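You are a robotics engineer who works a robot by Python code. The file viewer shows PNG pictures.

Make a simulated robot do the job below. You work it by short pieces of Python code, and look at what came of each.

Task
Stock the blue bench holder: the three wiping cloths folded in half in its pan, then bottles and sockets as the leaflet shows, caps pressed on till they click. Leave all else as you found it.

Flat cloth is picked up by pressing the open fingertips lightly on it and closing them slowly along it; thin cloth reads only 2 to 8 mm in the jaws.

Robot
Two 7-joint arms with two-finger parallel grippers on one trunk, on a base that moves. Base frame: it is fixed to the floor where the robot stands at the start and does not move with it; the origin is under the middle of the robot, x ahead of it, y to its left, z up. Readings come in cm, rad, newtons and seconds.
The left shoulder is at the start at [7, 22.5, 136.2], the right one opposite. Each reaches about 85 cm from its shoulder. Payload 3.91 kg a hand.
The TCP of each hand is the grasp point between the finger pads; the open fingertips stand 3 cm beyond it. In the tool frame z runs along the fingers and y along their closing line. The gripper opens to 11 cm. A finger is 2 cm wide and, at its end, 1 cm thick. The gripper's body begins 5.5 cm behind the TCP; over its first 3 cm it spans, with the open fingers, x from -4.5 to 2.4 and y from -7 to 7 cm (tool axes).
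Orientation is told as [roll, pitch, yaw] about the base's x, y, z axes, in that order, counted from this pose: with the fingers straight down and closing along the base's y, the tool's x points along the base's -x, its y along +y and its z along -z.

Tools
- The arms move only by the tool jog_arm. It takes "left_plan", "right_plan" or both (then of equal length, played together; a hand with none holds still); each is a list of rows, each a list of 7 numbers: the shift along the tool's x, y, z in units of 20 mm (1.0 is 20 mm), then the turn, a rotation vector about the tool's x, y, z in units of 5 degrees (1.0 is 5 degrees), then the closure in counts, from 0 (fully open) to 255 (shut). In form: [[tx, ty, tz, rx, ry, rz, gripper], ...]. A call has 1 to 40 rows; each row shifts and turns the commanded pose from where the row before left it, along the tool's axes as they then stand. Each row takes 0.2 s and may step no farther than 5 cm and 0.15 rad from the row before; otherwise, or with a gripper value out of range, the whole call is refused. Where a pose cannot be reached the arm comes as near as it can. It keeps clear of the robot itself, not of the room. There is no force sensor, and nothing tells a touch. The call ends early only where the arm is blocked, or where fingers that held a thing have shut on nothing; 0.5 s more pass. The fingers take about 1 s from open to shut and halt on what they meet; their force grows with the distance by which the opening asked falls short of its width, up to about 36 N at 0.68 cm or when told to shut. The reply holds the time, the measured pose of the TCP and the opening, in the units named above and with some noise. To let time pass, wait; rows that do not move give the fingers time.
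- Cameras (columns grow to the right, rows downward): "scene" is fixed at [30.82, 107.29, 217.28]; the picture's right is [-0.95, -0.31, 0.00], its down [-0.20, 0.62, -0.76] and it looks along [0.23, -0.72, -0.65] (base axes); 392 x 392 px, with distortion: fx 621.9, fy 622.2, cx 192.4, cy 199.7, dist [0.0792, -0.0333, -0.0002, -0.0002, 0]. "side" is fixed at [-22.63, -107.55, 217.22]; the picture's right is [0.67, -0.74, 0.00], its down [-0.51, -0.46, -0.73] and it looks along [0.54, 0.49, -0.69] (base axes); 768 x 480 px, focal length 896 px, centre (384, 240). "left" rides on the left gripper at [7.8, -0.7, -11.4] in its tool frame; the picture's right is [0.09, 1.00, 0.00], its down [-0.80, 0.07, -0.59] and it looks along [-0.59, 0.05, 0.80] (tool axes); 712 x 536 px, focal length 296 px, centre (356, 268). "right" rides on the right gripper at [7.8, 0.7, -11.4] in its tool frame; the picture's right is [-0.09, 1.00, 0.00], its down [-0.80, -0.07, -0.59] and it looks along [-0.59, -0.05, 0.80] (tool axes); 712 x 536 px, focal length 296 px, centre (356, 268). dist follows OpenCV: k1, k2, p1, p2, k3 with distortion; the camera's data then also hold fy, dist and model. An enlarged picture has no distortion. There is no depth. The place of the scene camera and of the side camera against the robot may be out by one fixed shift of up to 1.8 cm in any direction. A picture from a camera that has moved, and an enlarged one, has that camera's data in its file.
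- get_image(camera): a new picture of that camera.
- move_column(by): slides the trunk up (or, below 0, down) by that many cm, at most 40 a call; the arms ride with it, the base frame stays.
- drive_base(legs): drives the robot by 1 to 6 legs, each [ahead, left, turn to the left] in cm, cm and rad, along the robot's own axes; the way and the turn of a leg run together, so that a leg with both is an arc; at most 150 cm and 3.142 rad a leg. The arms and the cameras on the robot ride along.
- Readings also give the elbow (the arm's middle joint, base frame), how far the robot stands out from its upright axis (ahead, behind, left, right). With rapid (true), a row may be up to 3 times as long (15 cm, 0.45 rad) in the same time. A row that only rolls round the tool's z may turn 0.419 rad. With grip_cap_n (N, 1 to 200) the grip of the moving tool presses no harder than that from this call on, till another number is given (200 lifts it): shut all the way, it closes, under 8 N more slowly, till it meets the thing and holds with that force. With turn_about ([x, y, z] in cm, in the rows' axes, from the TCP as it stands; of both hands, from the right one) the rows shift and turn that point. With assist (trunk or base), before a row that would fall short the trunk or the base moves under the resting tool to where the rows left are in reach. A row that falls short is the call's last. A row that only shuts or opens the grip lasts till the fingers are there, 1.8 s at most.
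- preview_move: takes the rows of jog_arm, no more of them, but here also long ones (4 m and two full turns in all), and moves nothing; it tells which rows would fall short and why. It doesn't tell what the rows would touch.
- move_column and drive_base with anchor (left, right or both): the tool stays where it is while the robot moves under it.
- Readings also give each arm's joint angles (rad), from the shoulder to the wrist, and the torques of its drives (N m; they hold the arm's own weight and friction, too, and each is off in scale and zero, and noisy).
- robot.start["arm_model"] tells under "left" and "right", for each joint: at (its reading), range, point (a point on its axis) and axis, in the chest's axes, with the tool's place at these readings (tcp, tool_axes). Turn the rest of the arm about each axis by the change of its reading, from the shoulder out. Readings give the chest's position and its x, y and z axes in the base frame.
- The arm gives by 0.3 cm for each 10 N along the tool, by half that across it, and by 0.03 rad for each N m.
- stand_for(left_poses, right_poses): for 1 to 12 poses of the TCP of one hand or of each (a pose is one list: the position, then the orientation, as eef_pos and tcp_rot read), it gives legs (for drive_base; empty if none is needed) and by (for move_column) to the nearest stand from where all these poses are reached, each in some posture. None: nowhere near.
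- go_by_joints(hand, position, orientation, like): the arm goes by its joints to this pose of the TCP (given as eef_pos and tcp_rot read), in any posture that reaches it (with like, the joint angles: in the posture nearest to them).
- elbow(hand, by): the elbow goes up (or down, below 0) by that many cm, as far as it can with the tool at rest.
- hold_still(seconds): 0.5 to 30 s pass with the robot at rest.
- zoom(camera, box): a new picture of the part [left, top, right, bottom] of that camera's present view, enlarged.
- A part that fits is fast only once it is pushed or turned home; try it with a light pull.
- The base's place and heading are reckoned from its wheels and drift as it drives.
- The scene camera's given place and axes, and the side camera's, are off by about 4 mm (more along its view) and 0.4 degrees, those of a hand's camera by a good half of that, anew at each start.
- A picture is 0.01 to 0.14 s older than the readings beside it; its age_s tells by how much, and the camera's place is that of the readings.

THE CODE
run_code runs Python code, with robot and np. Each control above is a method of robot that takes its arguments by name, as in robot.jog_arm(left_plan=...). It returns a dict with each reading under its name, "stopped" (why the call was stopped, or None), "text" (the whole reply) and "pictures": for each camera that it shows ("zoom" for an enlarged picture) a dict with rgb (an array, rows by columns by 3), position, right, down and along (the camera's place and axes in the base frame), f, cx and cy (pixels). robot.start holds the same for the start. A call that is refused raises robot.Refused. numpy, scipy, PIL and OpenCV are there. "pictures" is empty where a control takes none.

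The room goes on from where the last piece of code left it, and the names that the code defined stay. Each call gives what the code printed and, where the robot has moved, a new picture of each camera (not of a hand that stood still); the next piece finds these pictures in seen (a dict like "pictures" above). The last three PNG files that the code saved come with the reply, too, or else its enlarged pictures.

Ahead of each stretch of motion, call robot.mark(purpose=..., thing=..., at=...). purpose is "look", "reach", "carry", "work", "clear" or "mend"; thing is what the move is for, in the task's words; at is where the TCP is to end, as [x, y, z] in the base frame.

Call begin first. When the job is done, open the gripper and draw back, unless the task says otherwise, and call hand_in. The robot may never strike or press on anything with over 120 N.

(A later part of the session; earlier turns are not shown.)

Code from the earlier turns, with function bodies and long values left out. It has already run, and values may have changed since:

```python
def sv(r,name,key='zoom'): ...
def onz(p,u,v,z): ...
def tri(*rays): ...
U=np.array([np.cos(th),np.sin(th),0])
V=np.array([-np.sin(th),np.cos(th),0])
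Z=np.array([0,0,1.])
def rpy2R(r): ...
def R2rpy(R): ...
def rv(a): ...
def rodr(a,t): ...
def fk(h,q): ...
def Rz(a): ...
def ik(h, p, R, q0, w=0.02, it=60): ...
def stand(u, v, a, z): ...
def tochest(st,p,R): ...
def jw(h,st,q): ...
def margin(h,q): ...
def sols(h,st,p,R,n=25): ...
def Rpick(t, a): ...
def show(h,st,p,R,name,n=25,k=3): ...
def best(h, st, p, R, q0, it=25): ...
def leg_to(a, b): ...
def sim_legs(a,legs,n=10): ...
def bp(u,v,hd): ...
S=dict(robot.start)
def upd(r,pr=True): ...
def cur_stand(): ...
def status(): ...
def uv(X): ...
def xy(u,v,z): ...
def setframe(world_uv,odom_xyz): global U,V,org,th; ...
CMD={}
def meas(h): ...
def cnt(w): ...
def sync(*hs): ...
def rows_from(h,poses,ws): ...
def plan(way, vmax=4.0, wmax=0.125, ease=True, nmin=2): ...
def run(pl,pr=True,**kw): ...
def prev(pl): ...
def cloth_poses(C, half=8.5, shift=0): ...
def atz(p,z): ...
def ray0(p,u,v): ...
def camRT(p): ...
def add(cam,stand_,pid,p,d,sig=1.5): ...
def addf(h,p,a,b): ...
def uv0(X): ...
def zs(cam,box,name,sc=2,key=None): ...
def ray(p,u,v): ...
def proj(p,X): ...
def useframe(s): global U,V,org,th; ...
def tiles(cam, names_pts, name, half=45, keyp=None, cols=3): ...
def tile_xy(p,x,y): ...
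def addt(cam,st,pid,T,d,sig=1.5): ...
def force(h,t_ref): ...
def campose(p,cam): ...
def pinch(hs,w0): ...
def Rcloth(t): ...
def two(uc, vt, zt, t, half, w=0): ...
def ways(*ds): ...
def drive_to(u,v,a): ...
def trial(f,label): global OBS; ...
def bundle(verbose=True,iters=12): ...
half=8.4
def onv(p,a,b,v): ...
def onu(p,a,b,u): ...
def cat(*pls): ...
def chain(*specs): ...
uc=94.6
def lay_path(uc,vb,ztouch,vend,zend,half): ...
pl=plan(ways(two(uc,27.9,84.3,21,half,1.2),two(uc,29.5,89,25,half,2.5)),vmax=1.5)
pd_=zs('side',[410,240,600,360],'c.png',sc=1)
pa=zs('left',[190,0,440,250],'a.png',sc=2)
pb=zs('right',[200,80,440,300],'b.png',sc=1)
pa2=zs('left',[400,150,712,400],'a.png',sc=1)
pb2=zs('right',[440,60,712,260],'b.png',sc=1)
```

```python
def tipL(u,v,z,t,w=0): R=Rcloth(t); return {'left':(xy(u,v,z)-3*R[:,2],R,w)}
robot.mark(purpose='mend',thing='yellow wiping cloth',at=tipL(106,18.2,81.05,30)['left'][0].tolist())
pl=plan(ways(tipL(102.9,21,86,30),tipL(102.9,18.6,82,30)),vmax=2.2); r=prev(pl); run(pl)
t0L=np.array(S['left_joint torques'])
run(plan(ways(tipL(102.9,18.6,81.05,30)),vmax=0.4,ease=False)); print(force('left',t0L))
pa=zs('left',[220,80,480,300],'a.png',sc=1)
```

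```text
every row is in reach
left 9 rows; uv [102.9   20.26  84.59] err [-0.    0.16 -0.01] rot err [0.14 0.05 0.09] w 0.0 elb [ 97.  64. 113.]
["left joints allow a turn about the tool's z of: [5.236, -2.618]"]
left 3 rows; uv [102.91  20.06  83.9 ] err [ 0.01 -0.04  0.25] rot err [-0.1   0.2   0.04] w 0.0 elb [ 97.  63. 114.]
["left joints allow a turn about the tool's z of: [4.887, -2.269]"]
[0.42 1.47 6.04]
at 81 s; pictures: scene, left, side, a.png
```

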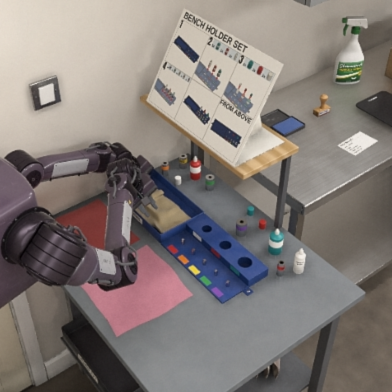

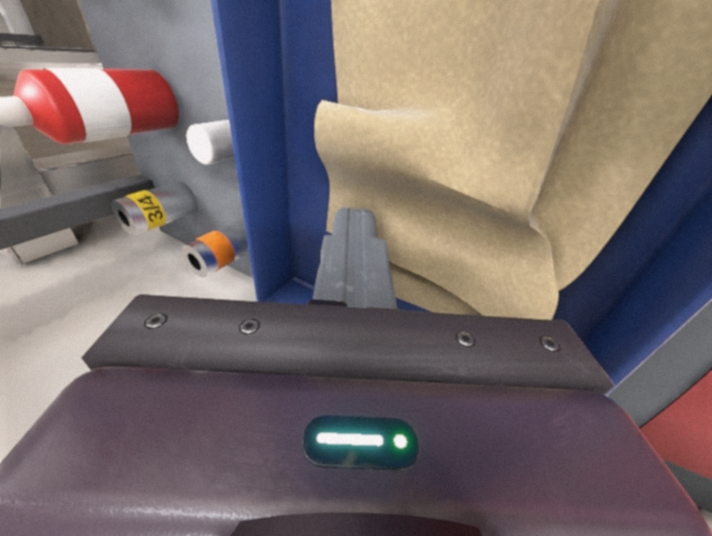

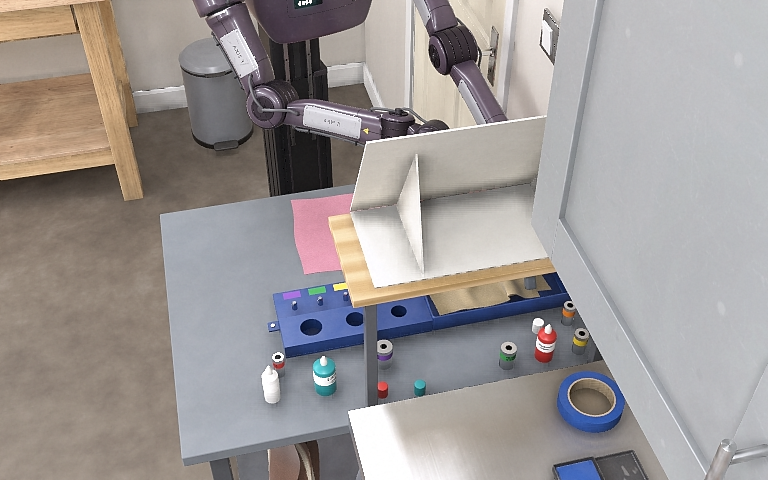

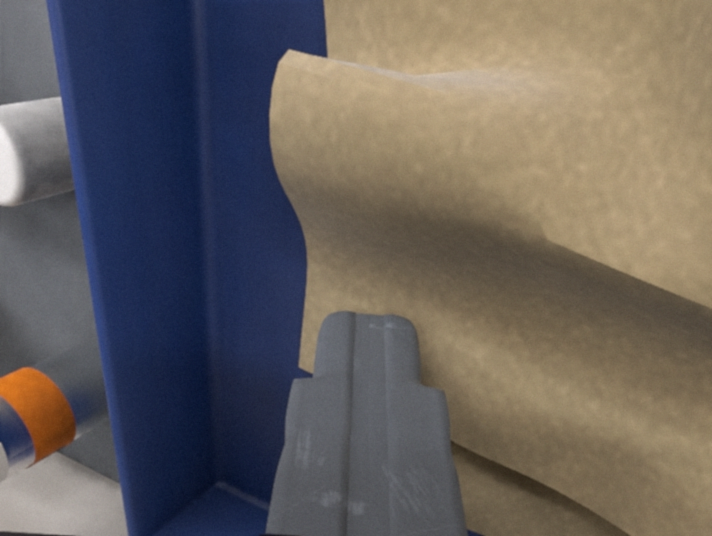

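```python
run(plan(ways(tipL(103.3,18.6,81.19,30),tipL(105.7,18.3,81.19,30)),vmax=0.6)); print(force('left',t0L))
pa=zs('left',[220,40,600,320],'a.png',sc=1);pd_=zs('side',[410,240,600,360],'b.png',sc=1)
```

```text
left 7 rows; uv [105.49  19.91  83.91] err [-0.21  0.11  0.12] rot err [ 0.14  0.05 -0.14] w 0.0 elb [ 98.  61. 116.]
['left hand out of reach, approached as far as the arm can: row 7 (row 7: the arm is stretched; short by 0.3 cm and 0.0 rad)', "left joints allow a turn about the tool's z of: [4.538, -2.094]"]
[-0.38  0.48  4.6 ]
at 83 s; pictures: scene, left, side, a.png, b.png
```

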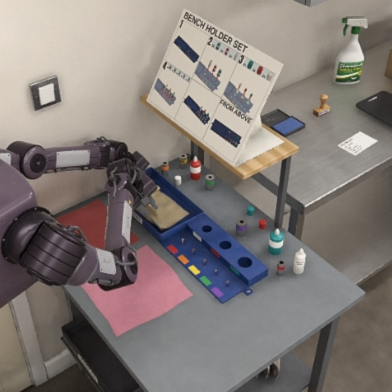

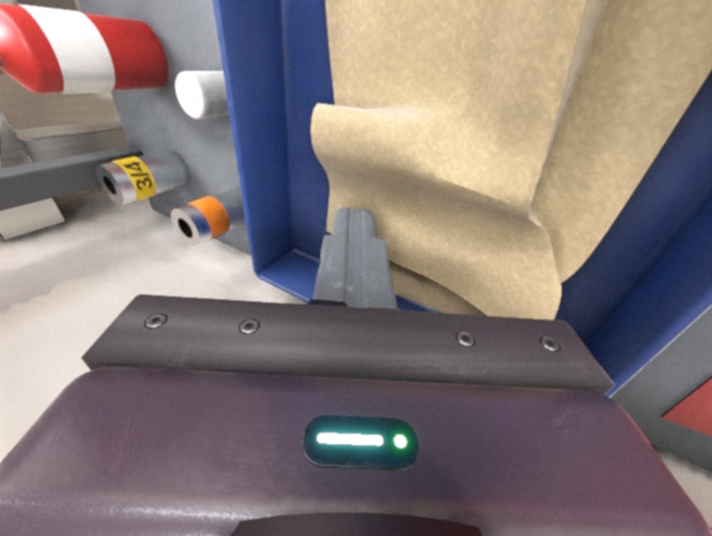

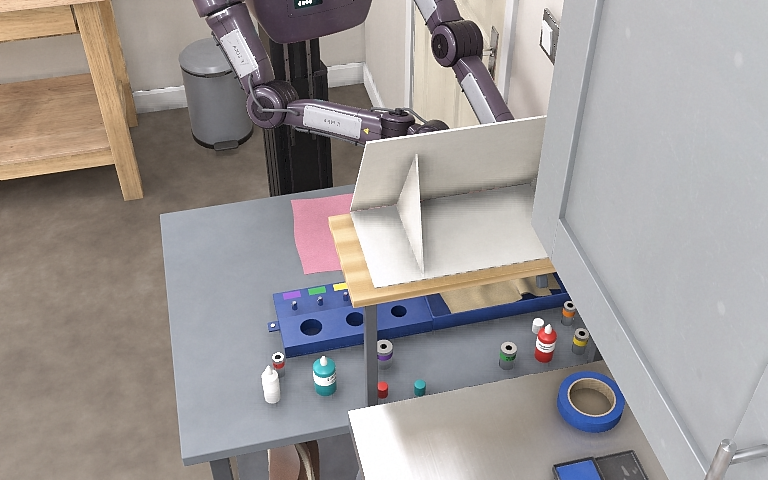

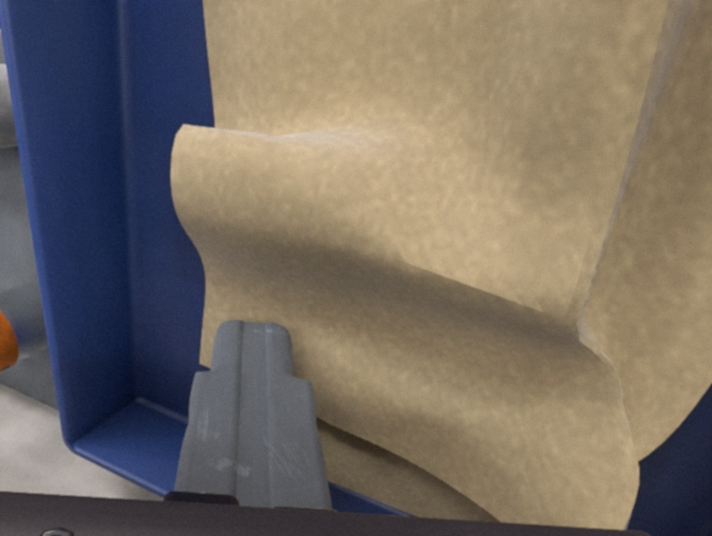

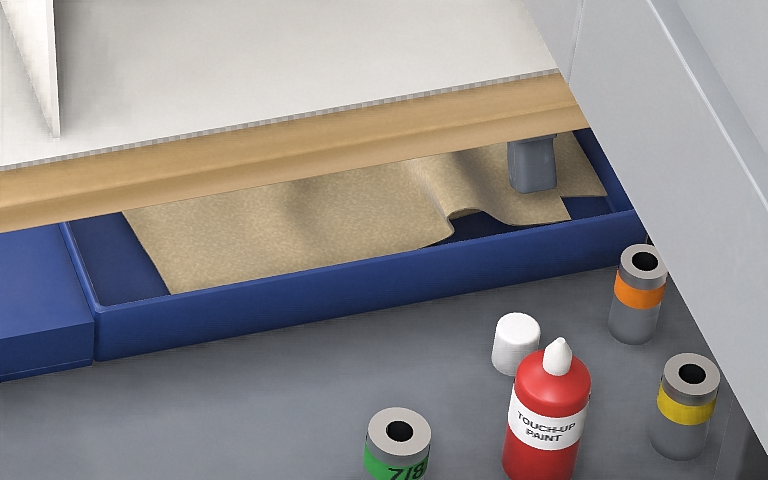

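```python
def tipR(u,v,z,t,w=0): R=Rcloth(t); return {'right':(xy(u,v,z)-3*R[:,2],R,w)}
def both(a,b): return {**a,**b}
print(uv(CMD['left'][0]))
pl=plan(ways(both(tipL(104.8,18.6,81.19,30),tipR(85.3,26,85.5,32)),both(tipL(102.7,18.9,81.19,30),tipR(85,23,82.2,35))),vmax=1.2,wmax=0.06)
r=prev(pl)
if 'every row' in r['text']:
    run(pl); t0R=np.array(S['right_joint torques']); print(force('left',t0L))
    pl=plan(ways(tipR(85,23,81.2,35)),vmax=0.4,ease=False); r=prev(pl); run(pl); print(force('right',t0R))
    pd_=zs('side',[410,240,600,360],'b.png',sc=1)
```

```text
[105.7   19.8   83.79]
every row is in reach
left 10 rows; uv [102.46  20.71  83.93] err [-0.24  0.31  0.14] rot err [ 0.08 -0.05 -0.02] w 0.0 elb [ 94.  64. 112.]
right 10 rows; uv [85.   24.66 84.69] err [-0.   -0.06  0.03] rot err [ 0.25 -0.02 -0.02] w 0.0 elb [ 58.  58. 111.]
["left joints allow a turn about the tool's z of: [5.411, -2.793]", "right joints allow a turn about the tool's z of: [0.349, -4.014]"]
[ 0.74 -0.46  2.73]
every row is in reach
right 3 rows; uv [85.07 24.58 83.92] err [ 0.07 -0.14  0.26] rot err [ 0.09 -0.06 -0.02] w 0.0 elb [ 59.  58. 111.]
["right joints allow a turn about the tool's z of: [0.349, -3.142]"]
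[-2.21  2.24  5.48]
at 87 s; pictures: scene, right, left, side, b.png
```

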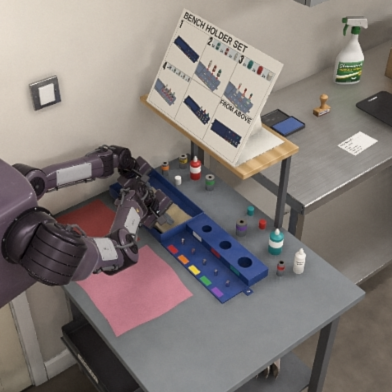

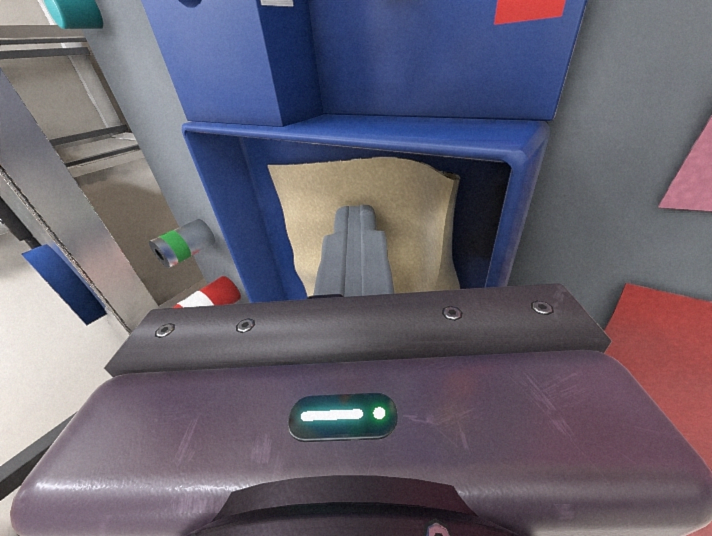

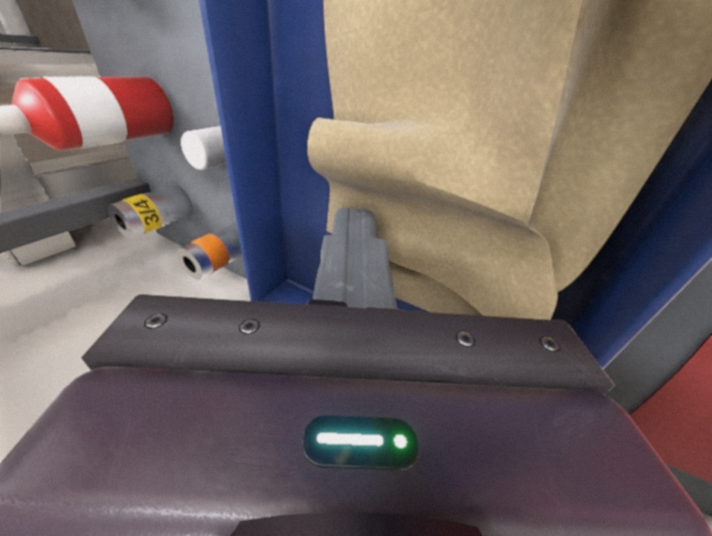

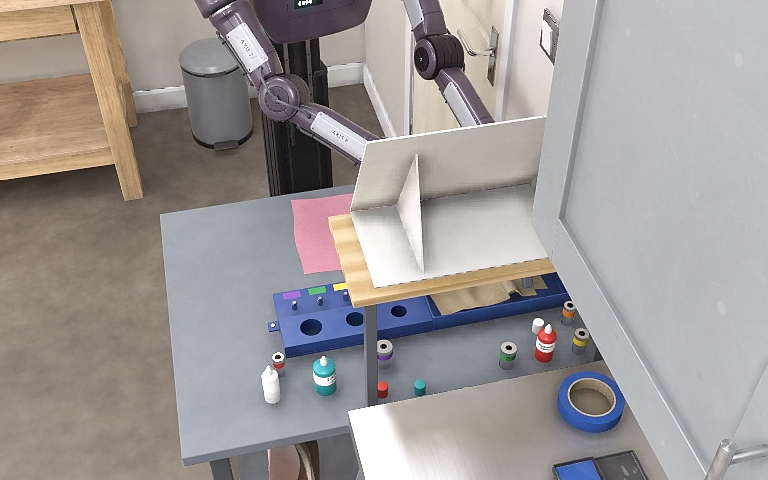

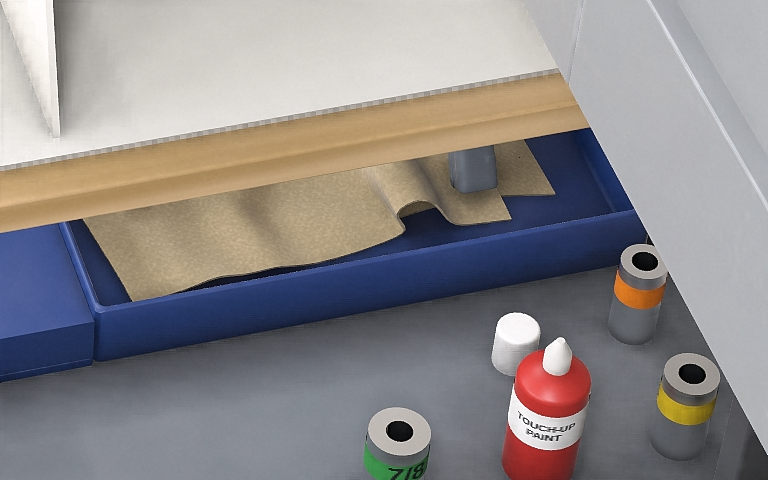

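```python
CMD['left']=(CMD['left'][0]-0.24*U+0.28*V,CMD['left'][1])
pl=plan(ways(tipL(105.6,19.0,81.19,30)),vmax=0.6); prev(pl); run(pl); print(force('left',t0L),force('right',t0R))
pa=zs('left',[220,40,600,320],'a.png',sc=1);pd_=zs('side',[410,240,600,360],'b.png',sc=1)
```

```text
every row is in reach
left 8 rows; uv [105.63  20.46  83.91] err [ 0.03 -0.04  0.12] rot err [ 0.14  0.05 -0.02] w 0.0 elb [ 97.  63. 114.]
["left joints allow a turn about the tool's z of: [4.712, -2.443]"]
[-0.98 -1.6   2.34] [ 2.01 -0.91  2.41]
at 89 s; pictures: scene, left, side, a.png, b.png
```

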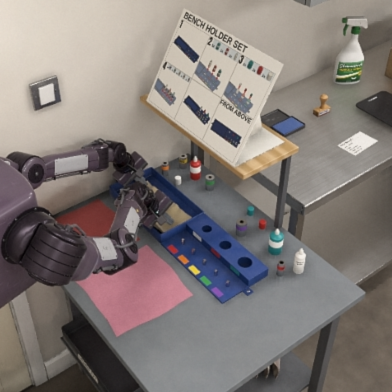

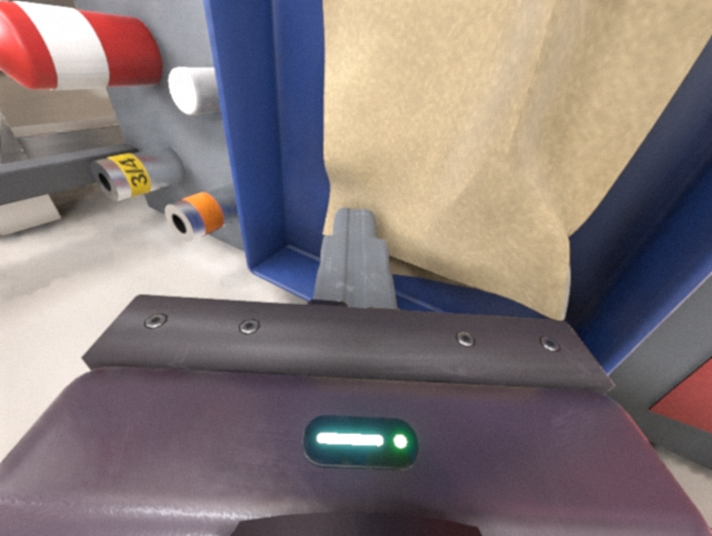

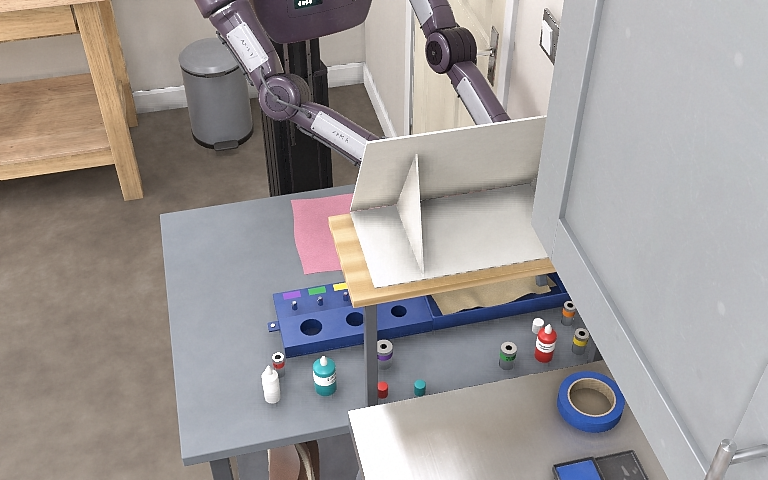

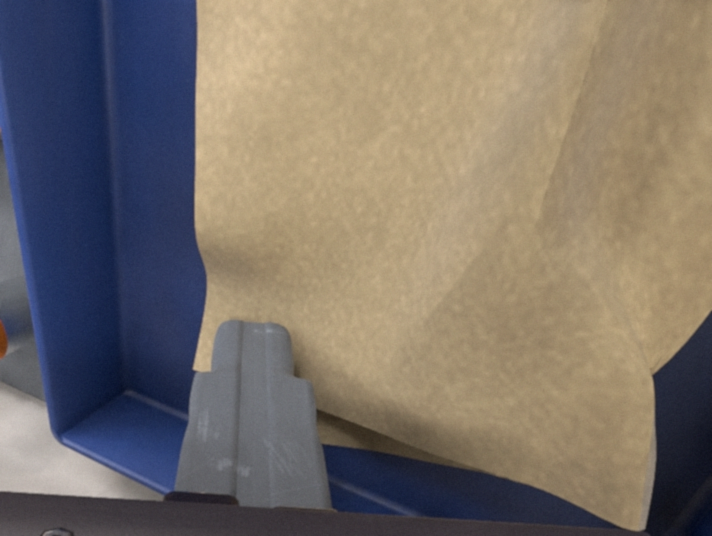

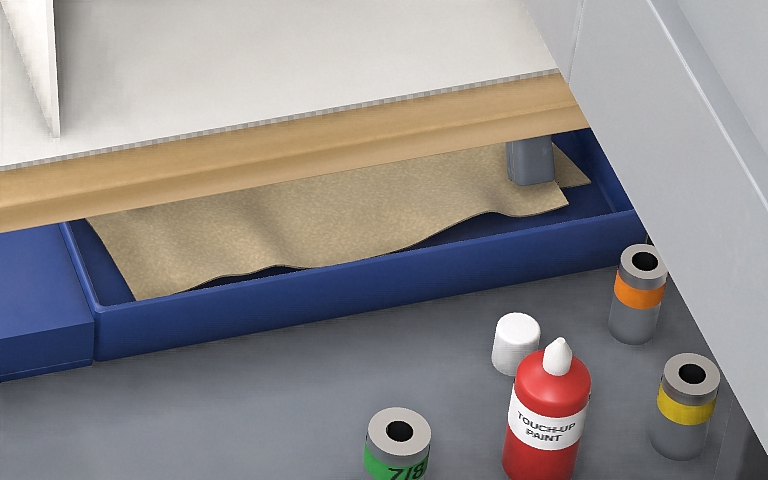

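```python
add('left',2,'L6',pa2,{'rbl':(143,273)}); add('right',2,'R6',pb2,{'rbr':(101,283),'pbl':(110,151)})
CAM,STS,PP,PT=bundle(False); W={n:uv0(PT[n]) for n in PT}; useframe(STS[2])
C_=[xy(*W[n]) for n in('rfr','rfl','rbl','rbr')]; print([uv(c) for c in C_])
pL,pR,Rc=cloth_poses(C_,half=8.4,shift=-0.1); print(uv(pL),uv(pR))
robot.mark(purpose='reach',thing='red wiping cloth',at=atz(pL,84.0).tolist())
pl=plan(ways(both(tipL(105.3,20,84.5,30,0.3),tipR(85.3,24,85,35,0.3)),both(tipL(104.8,30,88,22,2.5),tipR(87,31,88,24,2.5)),
  {'left':(atz(pL,87),Rc,4.6),'right':(atz(pR,87),Rc,4.6)},{'left':(atz(pL,84.0),Rc,4.6),'right':(atz(pR,84.0),Rc,4.6)}),vmax=2.6,wmax=0.08)
r=prev(pl)
if 'every row' in r['text']: run(pl); status()
pd_=zs('side',[410,240,600,360],'b.png',sc=1); p=zs('scene',[100,140,220,260],'a.png',sc=2)
```

```text
[array([85.5 , 59.92, 80.22]), array([110.25,  60.06,  80.21]), array([110.33,  34.89,  80.21]), array([85.57, 34.64, 80.22])]
[106.21  47.44  80.22] [89.41 47.31 80.22]
every row is in reach
left 16 rows; uv [106.22  47.46  84.17] err [0.   0.02 0.17] rot err [0.39 0.09 0.09] w 4.68 elb [ 94.  82. 102.]
right 16 rows; uv [89.43 47.24 84.04] err [ 0.02 -0.07  0.04] rot err [ 0.26 -0.02 -0.08] w 4.65 elb [ 63.  54. 120.]
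["left joints allow a turn about the tool's z of: [1.222, -2.793]", "right joints allow a turn about the tool's z of: [2.094, -1.745]"]
t 96.0 base uv [68.76 89.27] hd -77.7 chest z 131.27
left uv [106.22  47.46  84.17] rpy [0.005, 0.005, -0.557] w 4.68 elb [ 94.  82. 102.] q [ 0.12  0.02  0.11  1.55  0.13 -1.68  1.13]
right uv [89.43 47.24 84.04] rpy [0.004, 0.002, -0.56] w 4.65 elb [ 63.  54. 120.] q [ 1.2  -0.28 -1.81  0.8  -1.22 -0.17  1.29]
at 96 s; pictures: scene, right, left, side, b.png, a.png
```

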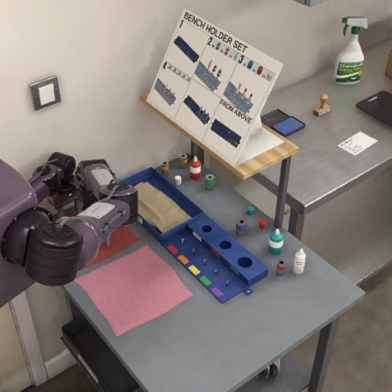

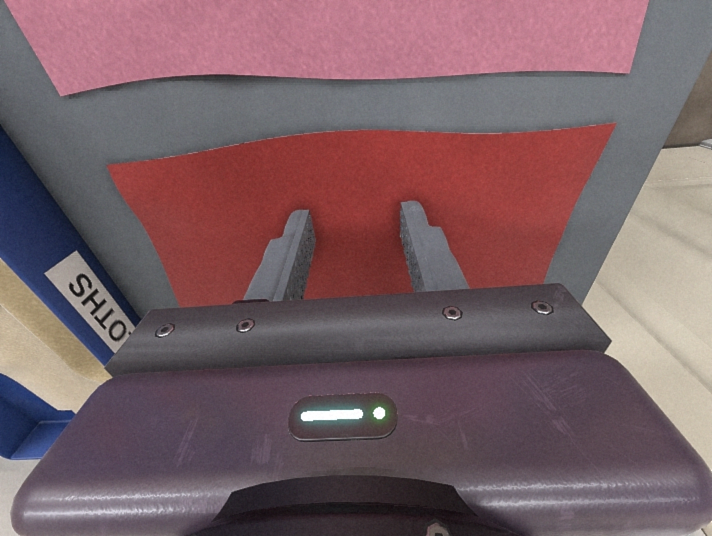

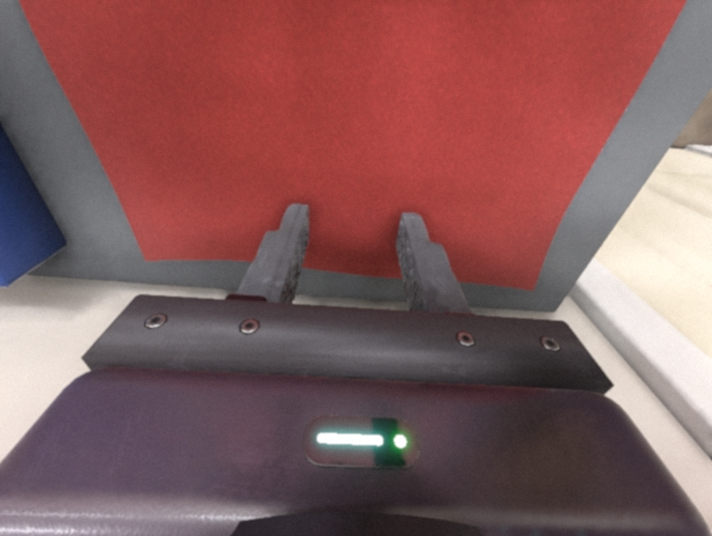

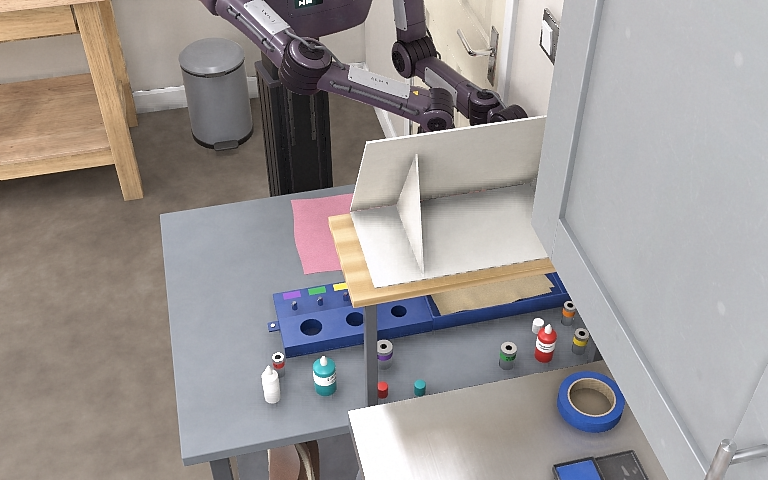

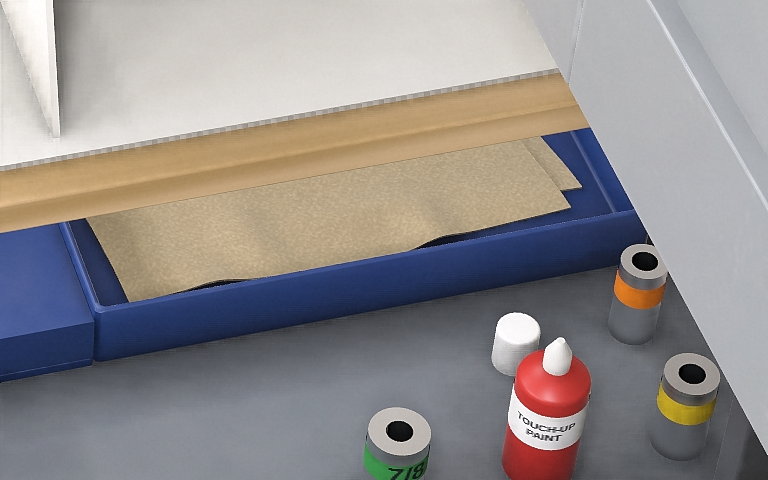

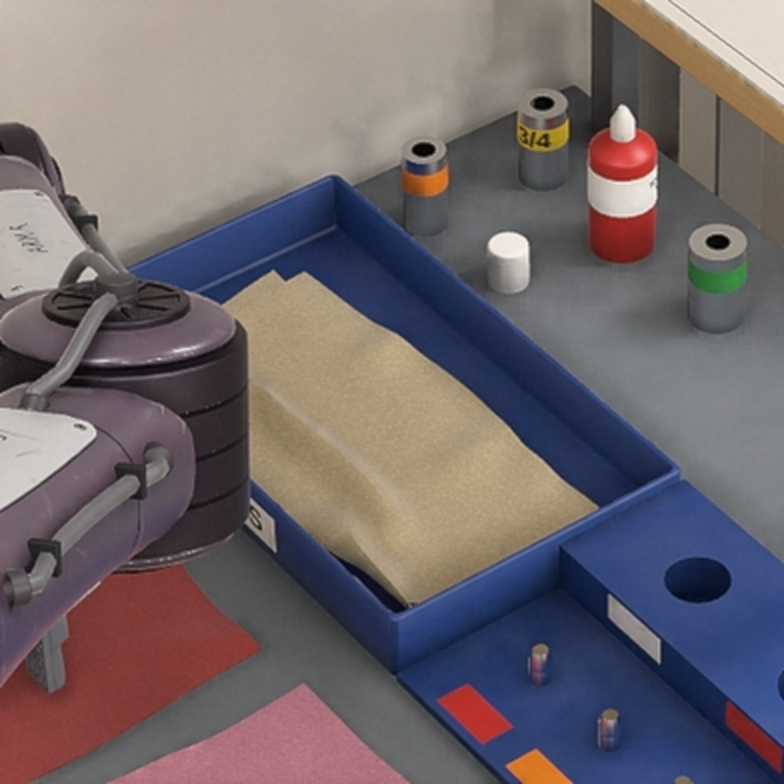

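```python
sl=dict(seen['left'],cam='left'); sr=dict(seen['right'],cam='right')
print(uv(onz(sl,145,260,80.22)),uv(onz(sl,537,290,80.22)),uv(onz(sr,108,165,80.22)),uv(onz(sr,615,123,80.22)))
t0L=np.array(S['left_joint torques']); t0R=np.array(S['right_joint torques'])
run(plan({'left':[(atz(pL,82.79),Rc,4.6)],'right':[(atz(pR,83.0),Rc,4.6)]},vmax=0.45,ease=False)); print(force('left',t0L),force('right',t0R))
```

```text
[110.33  34.92  80.22] [110.38  60.25  80.22] [85.56 34.97 80.22] [85.61 59.81 80.22]
left 3 rows; uv [106.17  47.45  83.14] err [-0.04  0.    0.35] rot err [-0.01  0.21  0.09] w 4.62 elb [ 94.  82. 102.]
right 3 rows; uv [89.41 47.28 83.18] err [-0.01 -0.03  0.18] rot err [ 0.22  0.13 -0.08] w 4.65 elb [ 64.  54. 120.]
["left joints allow a turn about the tool's z of: [1.745, -2.967]", "right joints allow a turn about the tool's z of: [2.094, -1.396]"]
[ 1.61 -1.32  5.62] [-1.97  0.09  2.93]
at 98 s; pictures: scene, right, left, side
```

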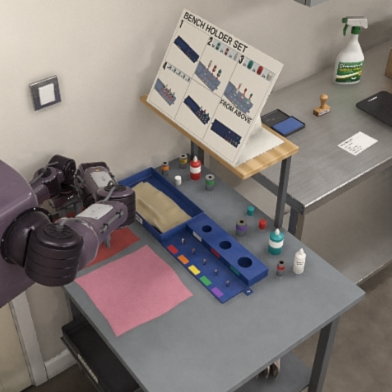

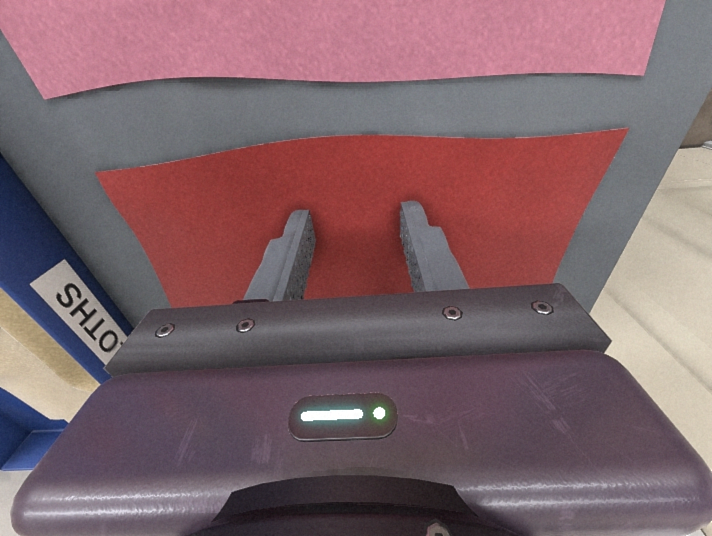

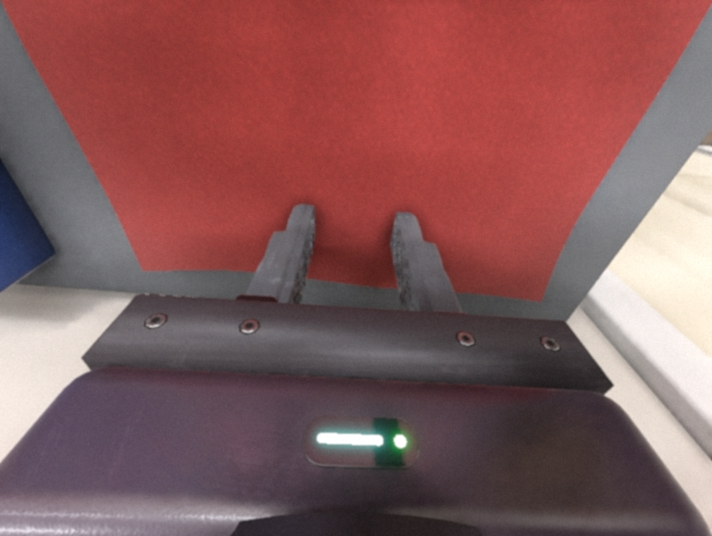

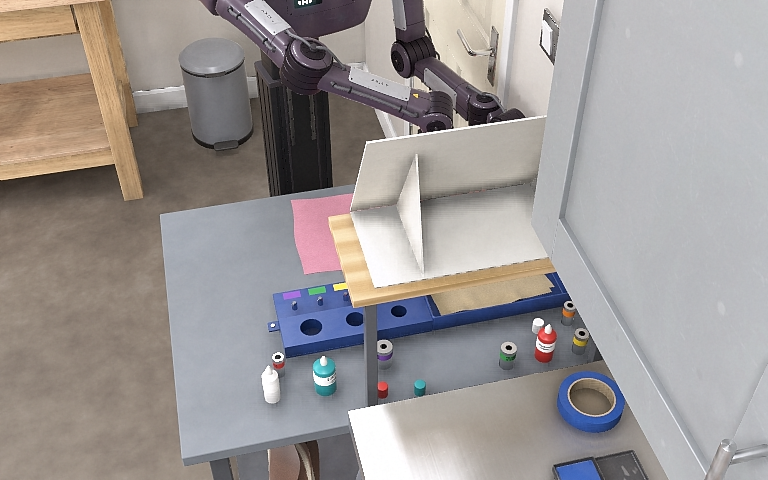

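```python
def pinch(dz,w0=4.6,n=12,ease_at=1.2):
    ws=list(np.linspace(w0,0,n+1)[1:])+[0,0,0]; pl={}
    for h in dz:
        p,R=CMD[h]; ps=[]
        for i,w in enumerate(ws):
            z=-dz[h]*min(1,(i+1)/2)+0.004*i
            if i>=n: z+=0.05*(i-n+1)
            ps.append((p+z*Z,R))
        pl[h]=(ps,ws)
    return run(pl)
robot.mark(purpose='work',thing='red wiping cloth',at=atz(pL,83.1).tolist())
r=pinch({'left':0.05,'right':0.08}); print(S['clock'])
pa=zs('left',[120,40,600,320],'a.png',sc=1); pb=zs('right',[120,60,600,320],'b.png',sc=1)
```

```text
left 15 rows; uv [106.19  47.43  83.14] err [-0.02 -0.02  0.19] rot err [-0.1   0.06 -0.08] w 0.22 elb [ 94.  82. 102.]
right 15 rows; uv [89.48 47.21 83.18] err [ 0.06 -0.1   0.05] rot err [ 0.1  -0.06  0.04] w 0.22 elb [ 64.  54. 120.]
["left joints allow a turn about the tool's z of: [1.745, -2.967]", "right joints allow a turn about the tool's z of: [2.094, -1.396]"]
103.6
at 104 s; pictures: scene, right, left, side, a.png, b.png
```

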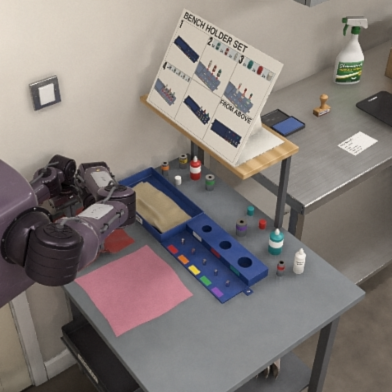

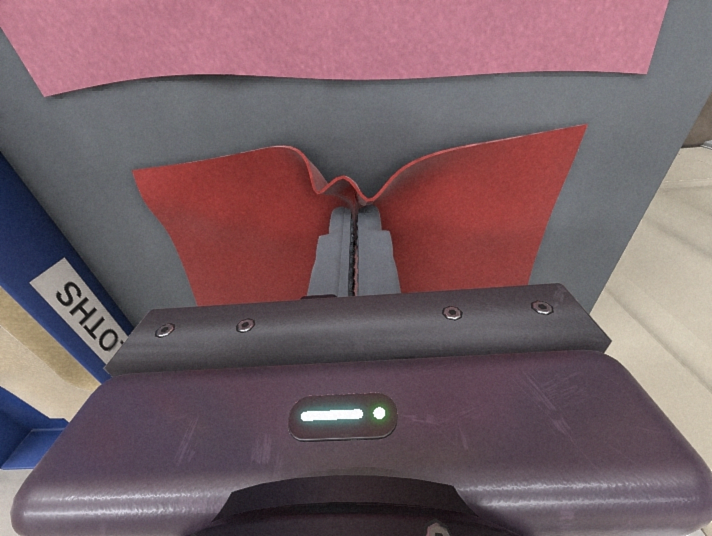

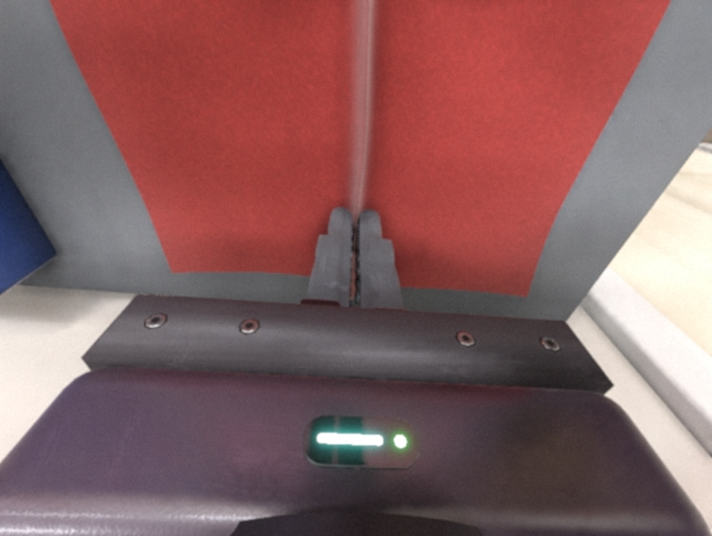

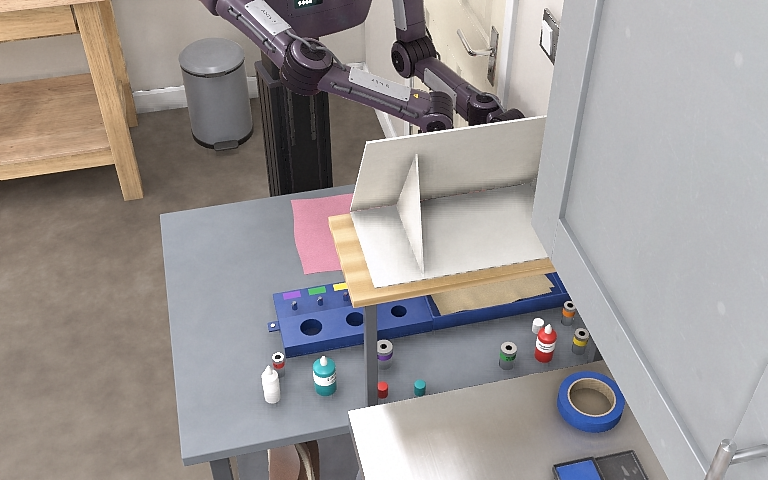

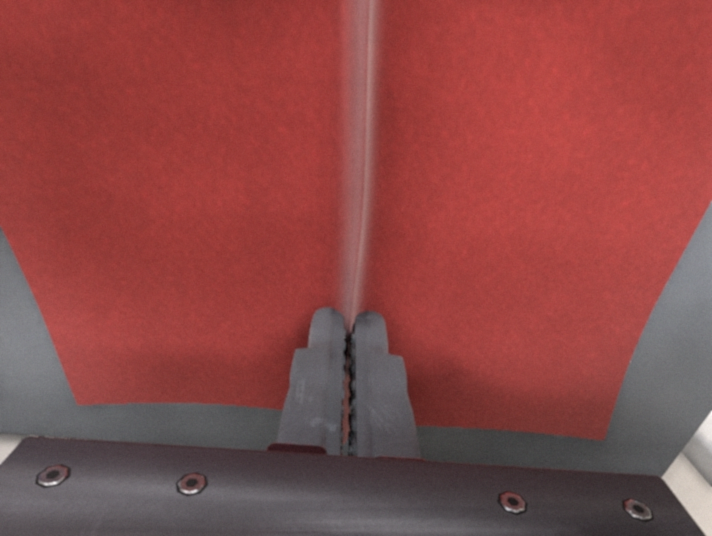

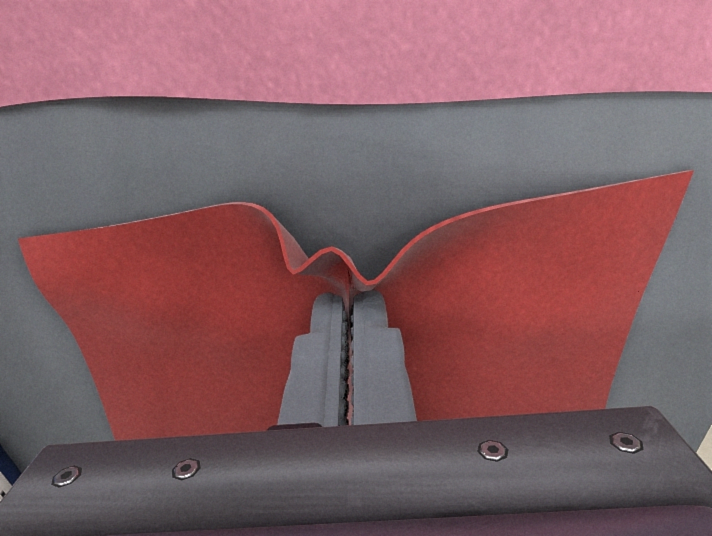

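```python
half=8.42; uc=94.8
CMD['left']=(CMD['left'][0]+0.15*Z,CMD['left'][1])
pl=plan(ways(two(97.8,47.3,84,0,8.4),two(97.2,46,91,10,half),two(96,40,96.8,25,half),two(uc,26,96.8,35,half),two(uc,17.0,93.8,36,half)),vmax=2.0,wmax=0.07)
r=prev(pl)
if 'every row' in r['text']:
    robot.mark(purpose='carry',thing='red wiping cloth',at=pl['left'][0][-1][0].tolist()); run(pl); status()
    pd_=zs('side',[410,240,600,360],'a.png',sc=1); ps_=zs('scene',[100,140,220,260],'b.png',sc=2)
```

```text
right hand would fall short: row 22 (row 22: the arm would meet the robot's body; short by 0.6 cm and 0.0 rad; another posture of the arm reaches the last pose; with assist the robot looks for a place from which the rows are in reach)
at 104 s; pictures: scene, side
```

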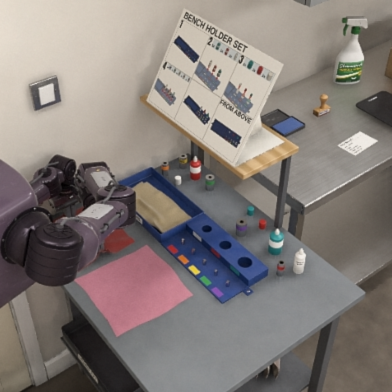

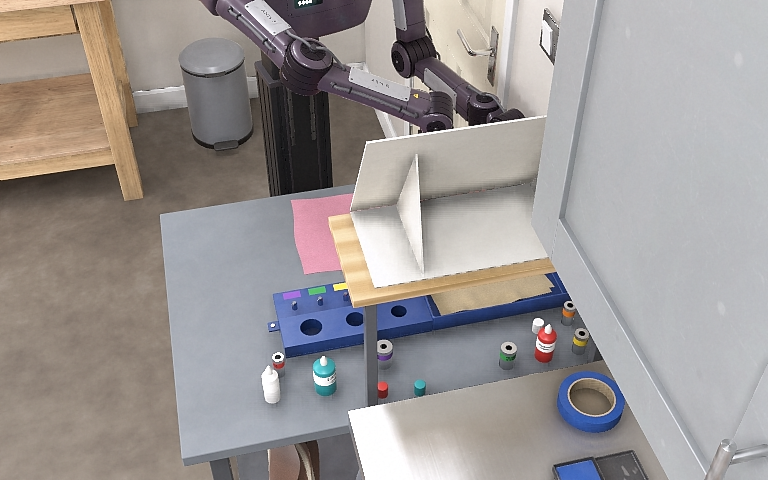

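```python
cands={'tilt early':ways(two(97.8,47.3,84,3,8.4),two(97,46,91,22,half),two(95.5,41,96.8,38,half),two(uc,26,96.8,40,half),two(uc,17.0,93.8,38,half)),
'right first':ways(two(97.8,47.3,84,3,8.4),two(95,46,91,18,half),two(91,42,96.8,35,half),two(uc,26,96.8,38,half),two(uc,17.0,93.8,36,half))}
for k,w in cands.items():
    pl=plan(w,vmax=2.0,wmax=0.07); print(k,len(pl['left'][0])); r=prev(pl)
```

```text
tilt early 25
left hand would fall short: row 10, 11, 12, 13, 14, 15, 16, 17, 18, 19, 20, 21, 22, 23, 24, 25 (row 10: the arm would meet the robot's body; short by 1.1 cm and 0.035 rad; another posture of the arm reaches the last pose; with assist the robot looks for a place from which the rows are in reach)
right hand would fall short: row 25 (row 25: the arm would meet the robot's body; short by 0.5 cm and 0.0 rad; another posture of the arm reaches the last pose; with assist the robot looks for a place from which the rows are in reach)
right first 25
left hand would fall short: row 11, 12, 13, 14, 15, 16, 17, 18, 19, 20, 21, 22, 23, 24, 25 (row 11: the arm would meet the robot's body; short by 1.1 cm and 0.052 rad; another posture of the arm reaches the last pose; with assist the robot looks for a place from which the rows are in reach)
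right hand would fall short: row 24 (row 24: the arm would meet the robot's body; short by 0.6 cm and 0.0 rad; another posture of the arm reaches the last pose; with assist the robot looks for a place from which the rows are in reach)
at 104 s; pictures: scene, side
```

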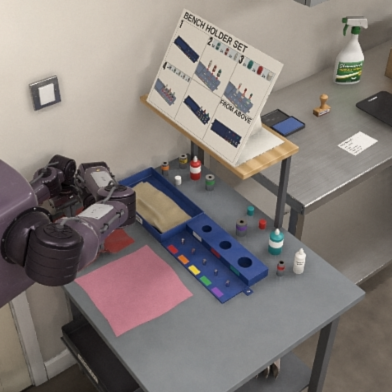

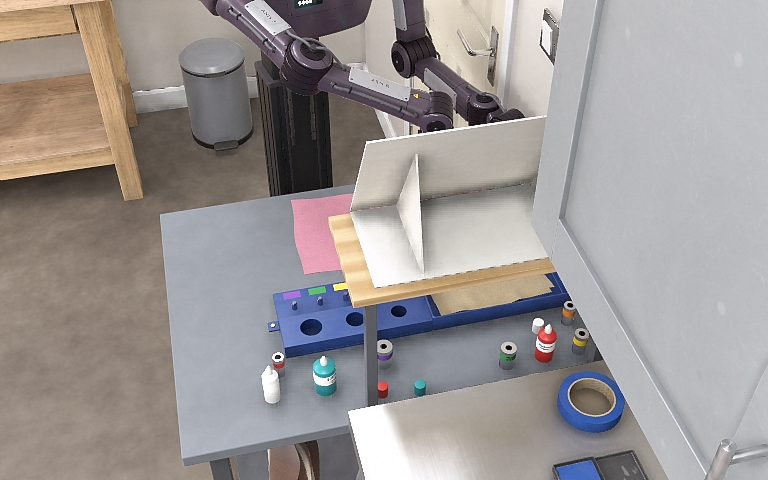

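```python
pl=plan(ways(two(97.8,47.3,84,0,8.4),two(97.2,46,91,10,half),two(96,40,96.8,25,half),two(uc,28,96.8,35,half)),vmax=2.0,wmax=0.07)
r=prev(pl)
if 'every row' in r['text']:
    robot.mark(purpose='carry',thing='red wiping cloth',at=two(uc,17.0,93.8,36,half)['left'][0].tolist()); run(pl); status()
    ez=S['right_elbow'][2]
    if ez>116: upd(robot.elbow(hand='right',by=float(110-ez))); status()
    pl=plan(ways(two(uc,23,96.3,35,half),two(uc,17.0,93.8,36,half)),vmax=2.0); r=prev(pl)
    if 'every row' in r['text']:
        run(pl); status()
    pd_=zs('side',[410,240,600,360],'a.png',sc=1); ps_=zs('scene',[100,140,220,260],'b.png',sc=2)
```

```text
every row is in reach
left 18 rows; uv [103.24  29.64  99.13] err [ 0.02 -0.08 -0.13] rot err [ 0.42 -0.07  0.15] w 0.22 elb [ 90.  73. 105.]
right 18 rows; uv [86.43 29.65 99.26] err [ 0.05 -0.07  0.  ] rot err [0.05 0.31 0.03] w 0.22 elb [ 60.  50. 132.]
["left joints allow a turn about the tool's z of: [6.283, 0.0]", "right joints allow a turn about the tool's z of: [4.363, -1.92]"]
t 107.6 base uv [68.76 89.27] hd -77.7 chest z 131.24
left uv [103.24  29.64  99.13] rpy [-0.604, 0.003, -0.564] w 0.22 elb [ 90.  73. 105.] q [ 0.39 -0.16  0.17  1.56  0.01 -1.35  1.2 ]
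right uv [86.43 29.65 99.26] rpy [-0.613, 0.005, -0.566] w 0.22 elb [ 60.  50. 132.] q [ 1.61 -0.14 -1.98  1.08 -1.15 -0.39  1.46]
t 110.4 base uv [68.76 89.27] hd -77.7 chest z 131.26
left uv [103.23  29.66  99.13] rpy [-0.604, 0.002, -0.564] w 0.22 elb [ 90.  73. 105.] q [ 0.39 -0.16  0.17  1.56  0.01 -1.35  1.19]
right uv [86.35 29.69 99.25] rpy [-0.611, 0.003, -0.565] w 0.22 elb [ 54.  57. 110.] q [ 0.76 -0.02 -0.89  1.27 -0.32 -1.48 -0.2 ]
every row is in reach
left 8 rows; uv [103.23  18.66  96.08] err [ 0.01 -0.1  -0.15] rot err [ 0.11  0.14 -0.03] w 0.22 elb [ 93.  65. 111.]
right 8 rows; uv [86.34 18.7  96.16] err [-0.04 -0.06 -0.07] rot err [0.38 0.03 0.03] w 0.22 elb [ 59.  54. 117.]
["left joints allow a turn about the tool's z of: [6.283, -1.047]", "right joints allow a turn about the tool's z of: [1.222, -2.793]"]
t 113.3 base uv [68.76 89.27] hd -77.7 chest z 131.26
left uv [103.23  18.66  96.08] rpy [-0.628, 0.003, -0.567] w 0.22 elb [ 93.  65. 111.] q [ 0.74 -0.12  0.18  0.94  0.03 -1.05  1.21]
right uv [86.34 18.7  96.16] rpy [-0.623, 0.004, -0.566] w 0.22 elb [ 59.  54. 117.] q [ 1.01 -0.17 -0.88  0.64 -0.26 -1.1  -0.31]
at 114 s; pictures: scene, right, left, side, a.png, b.png
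```

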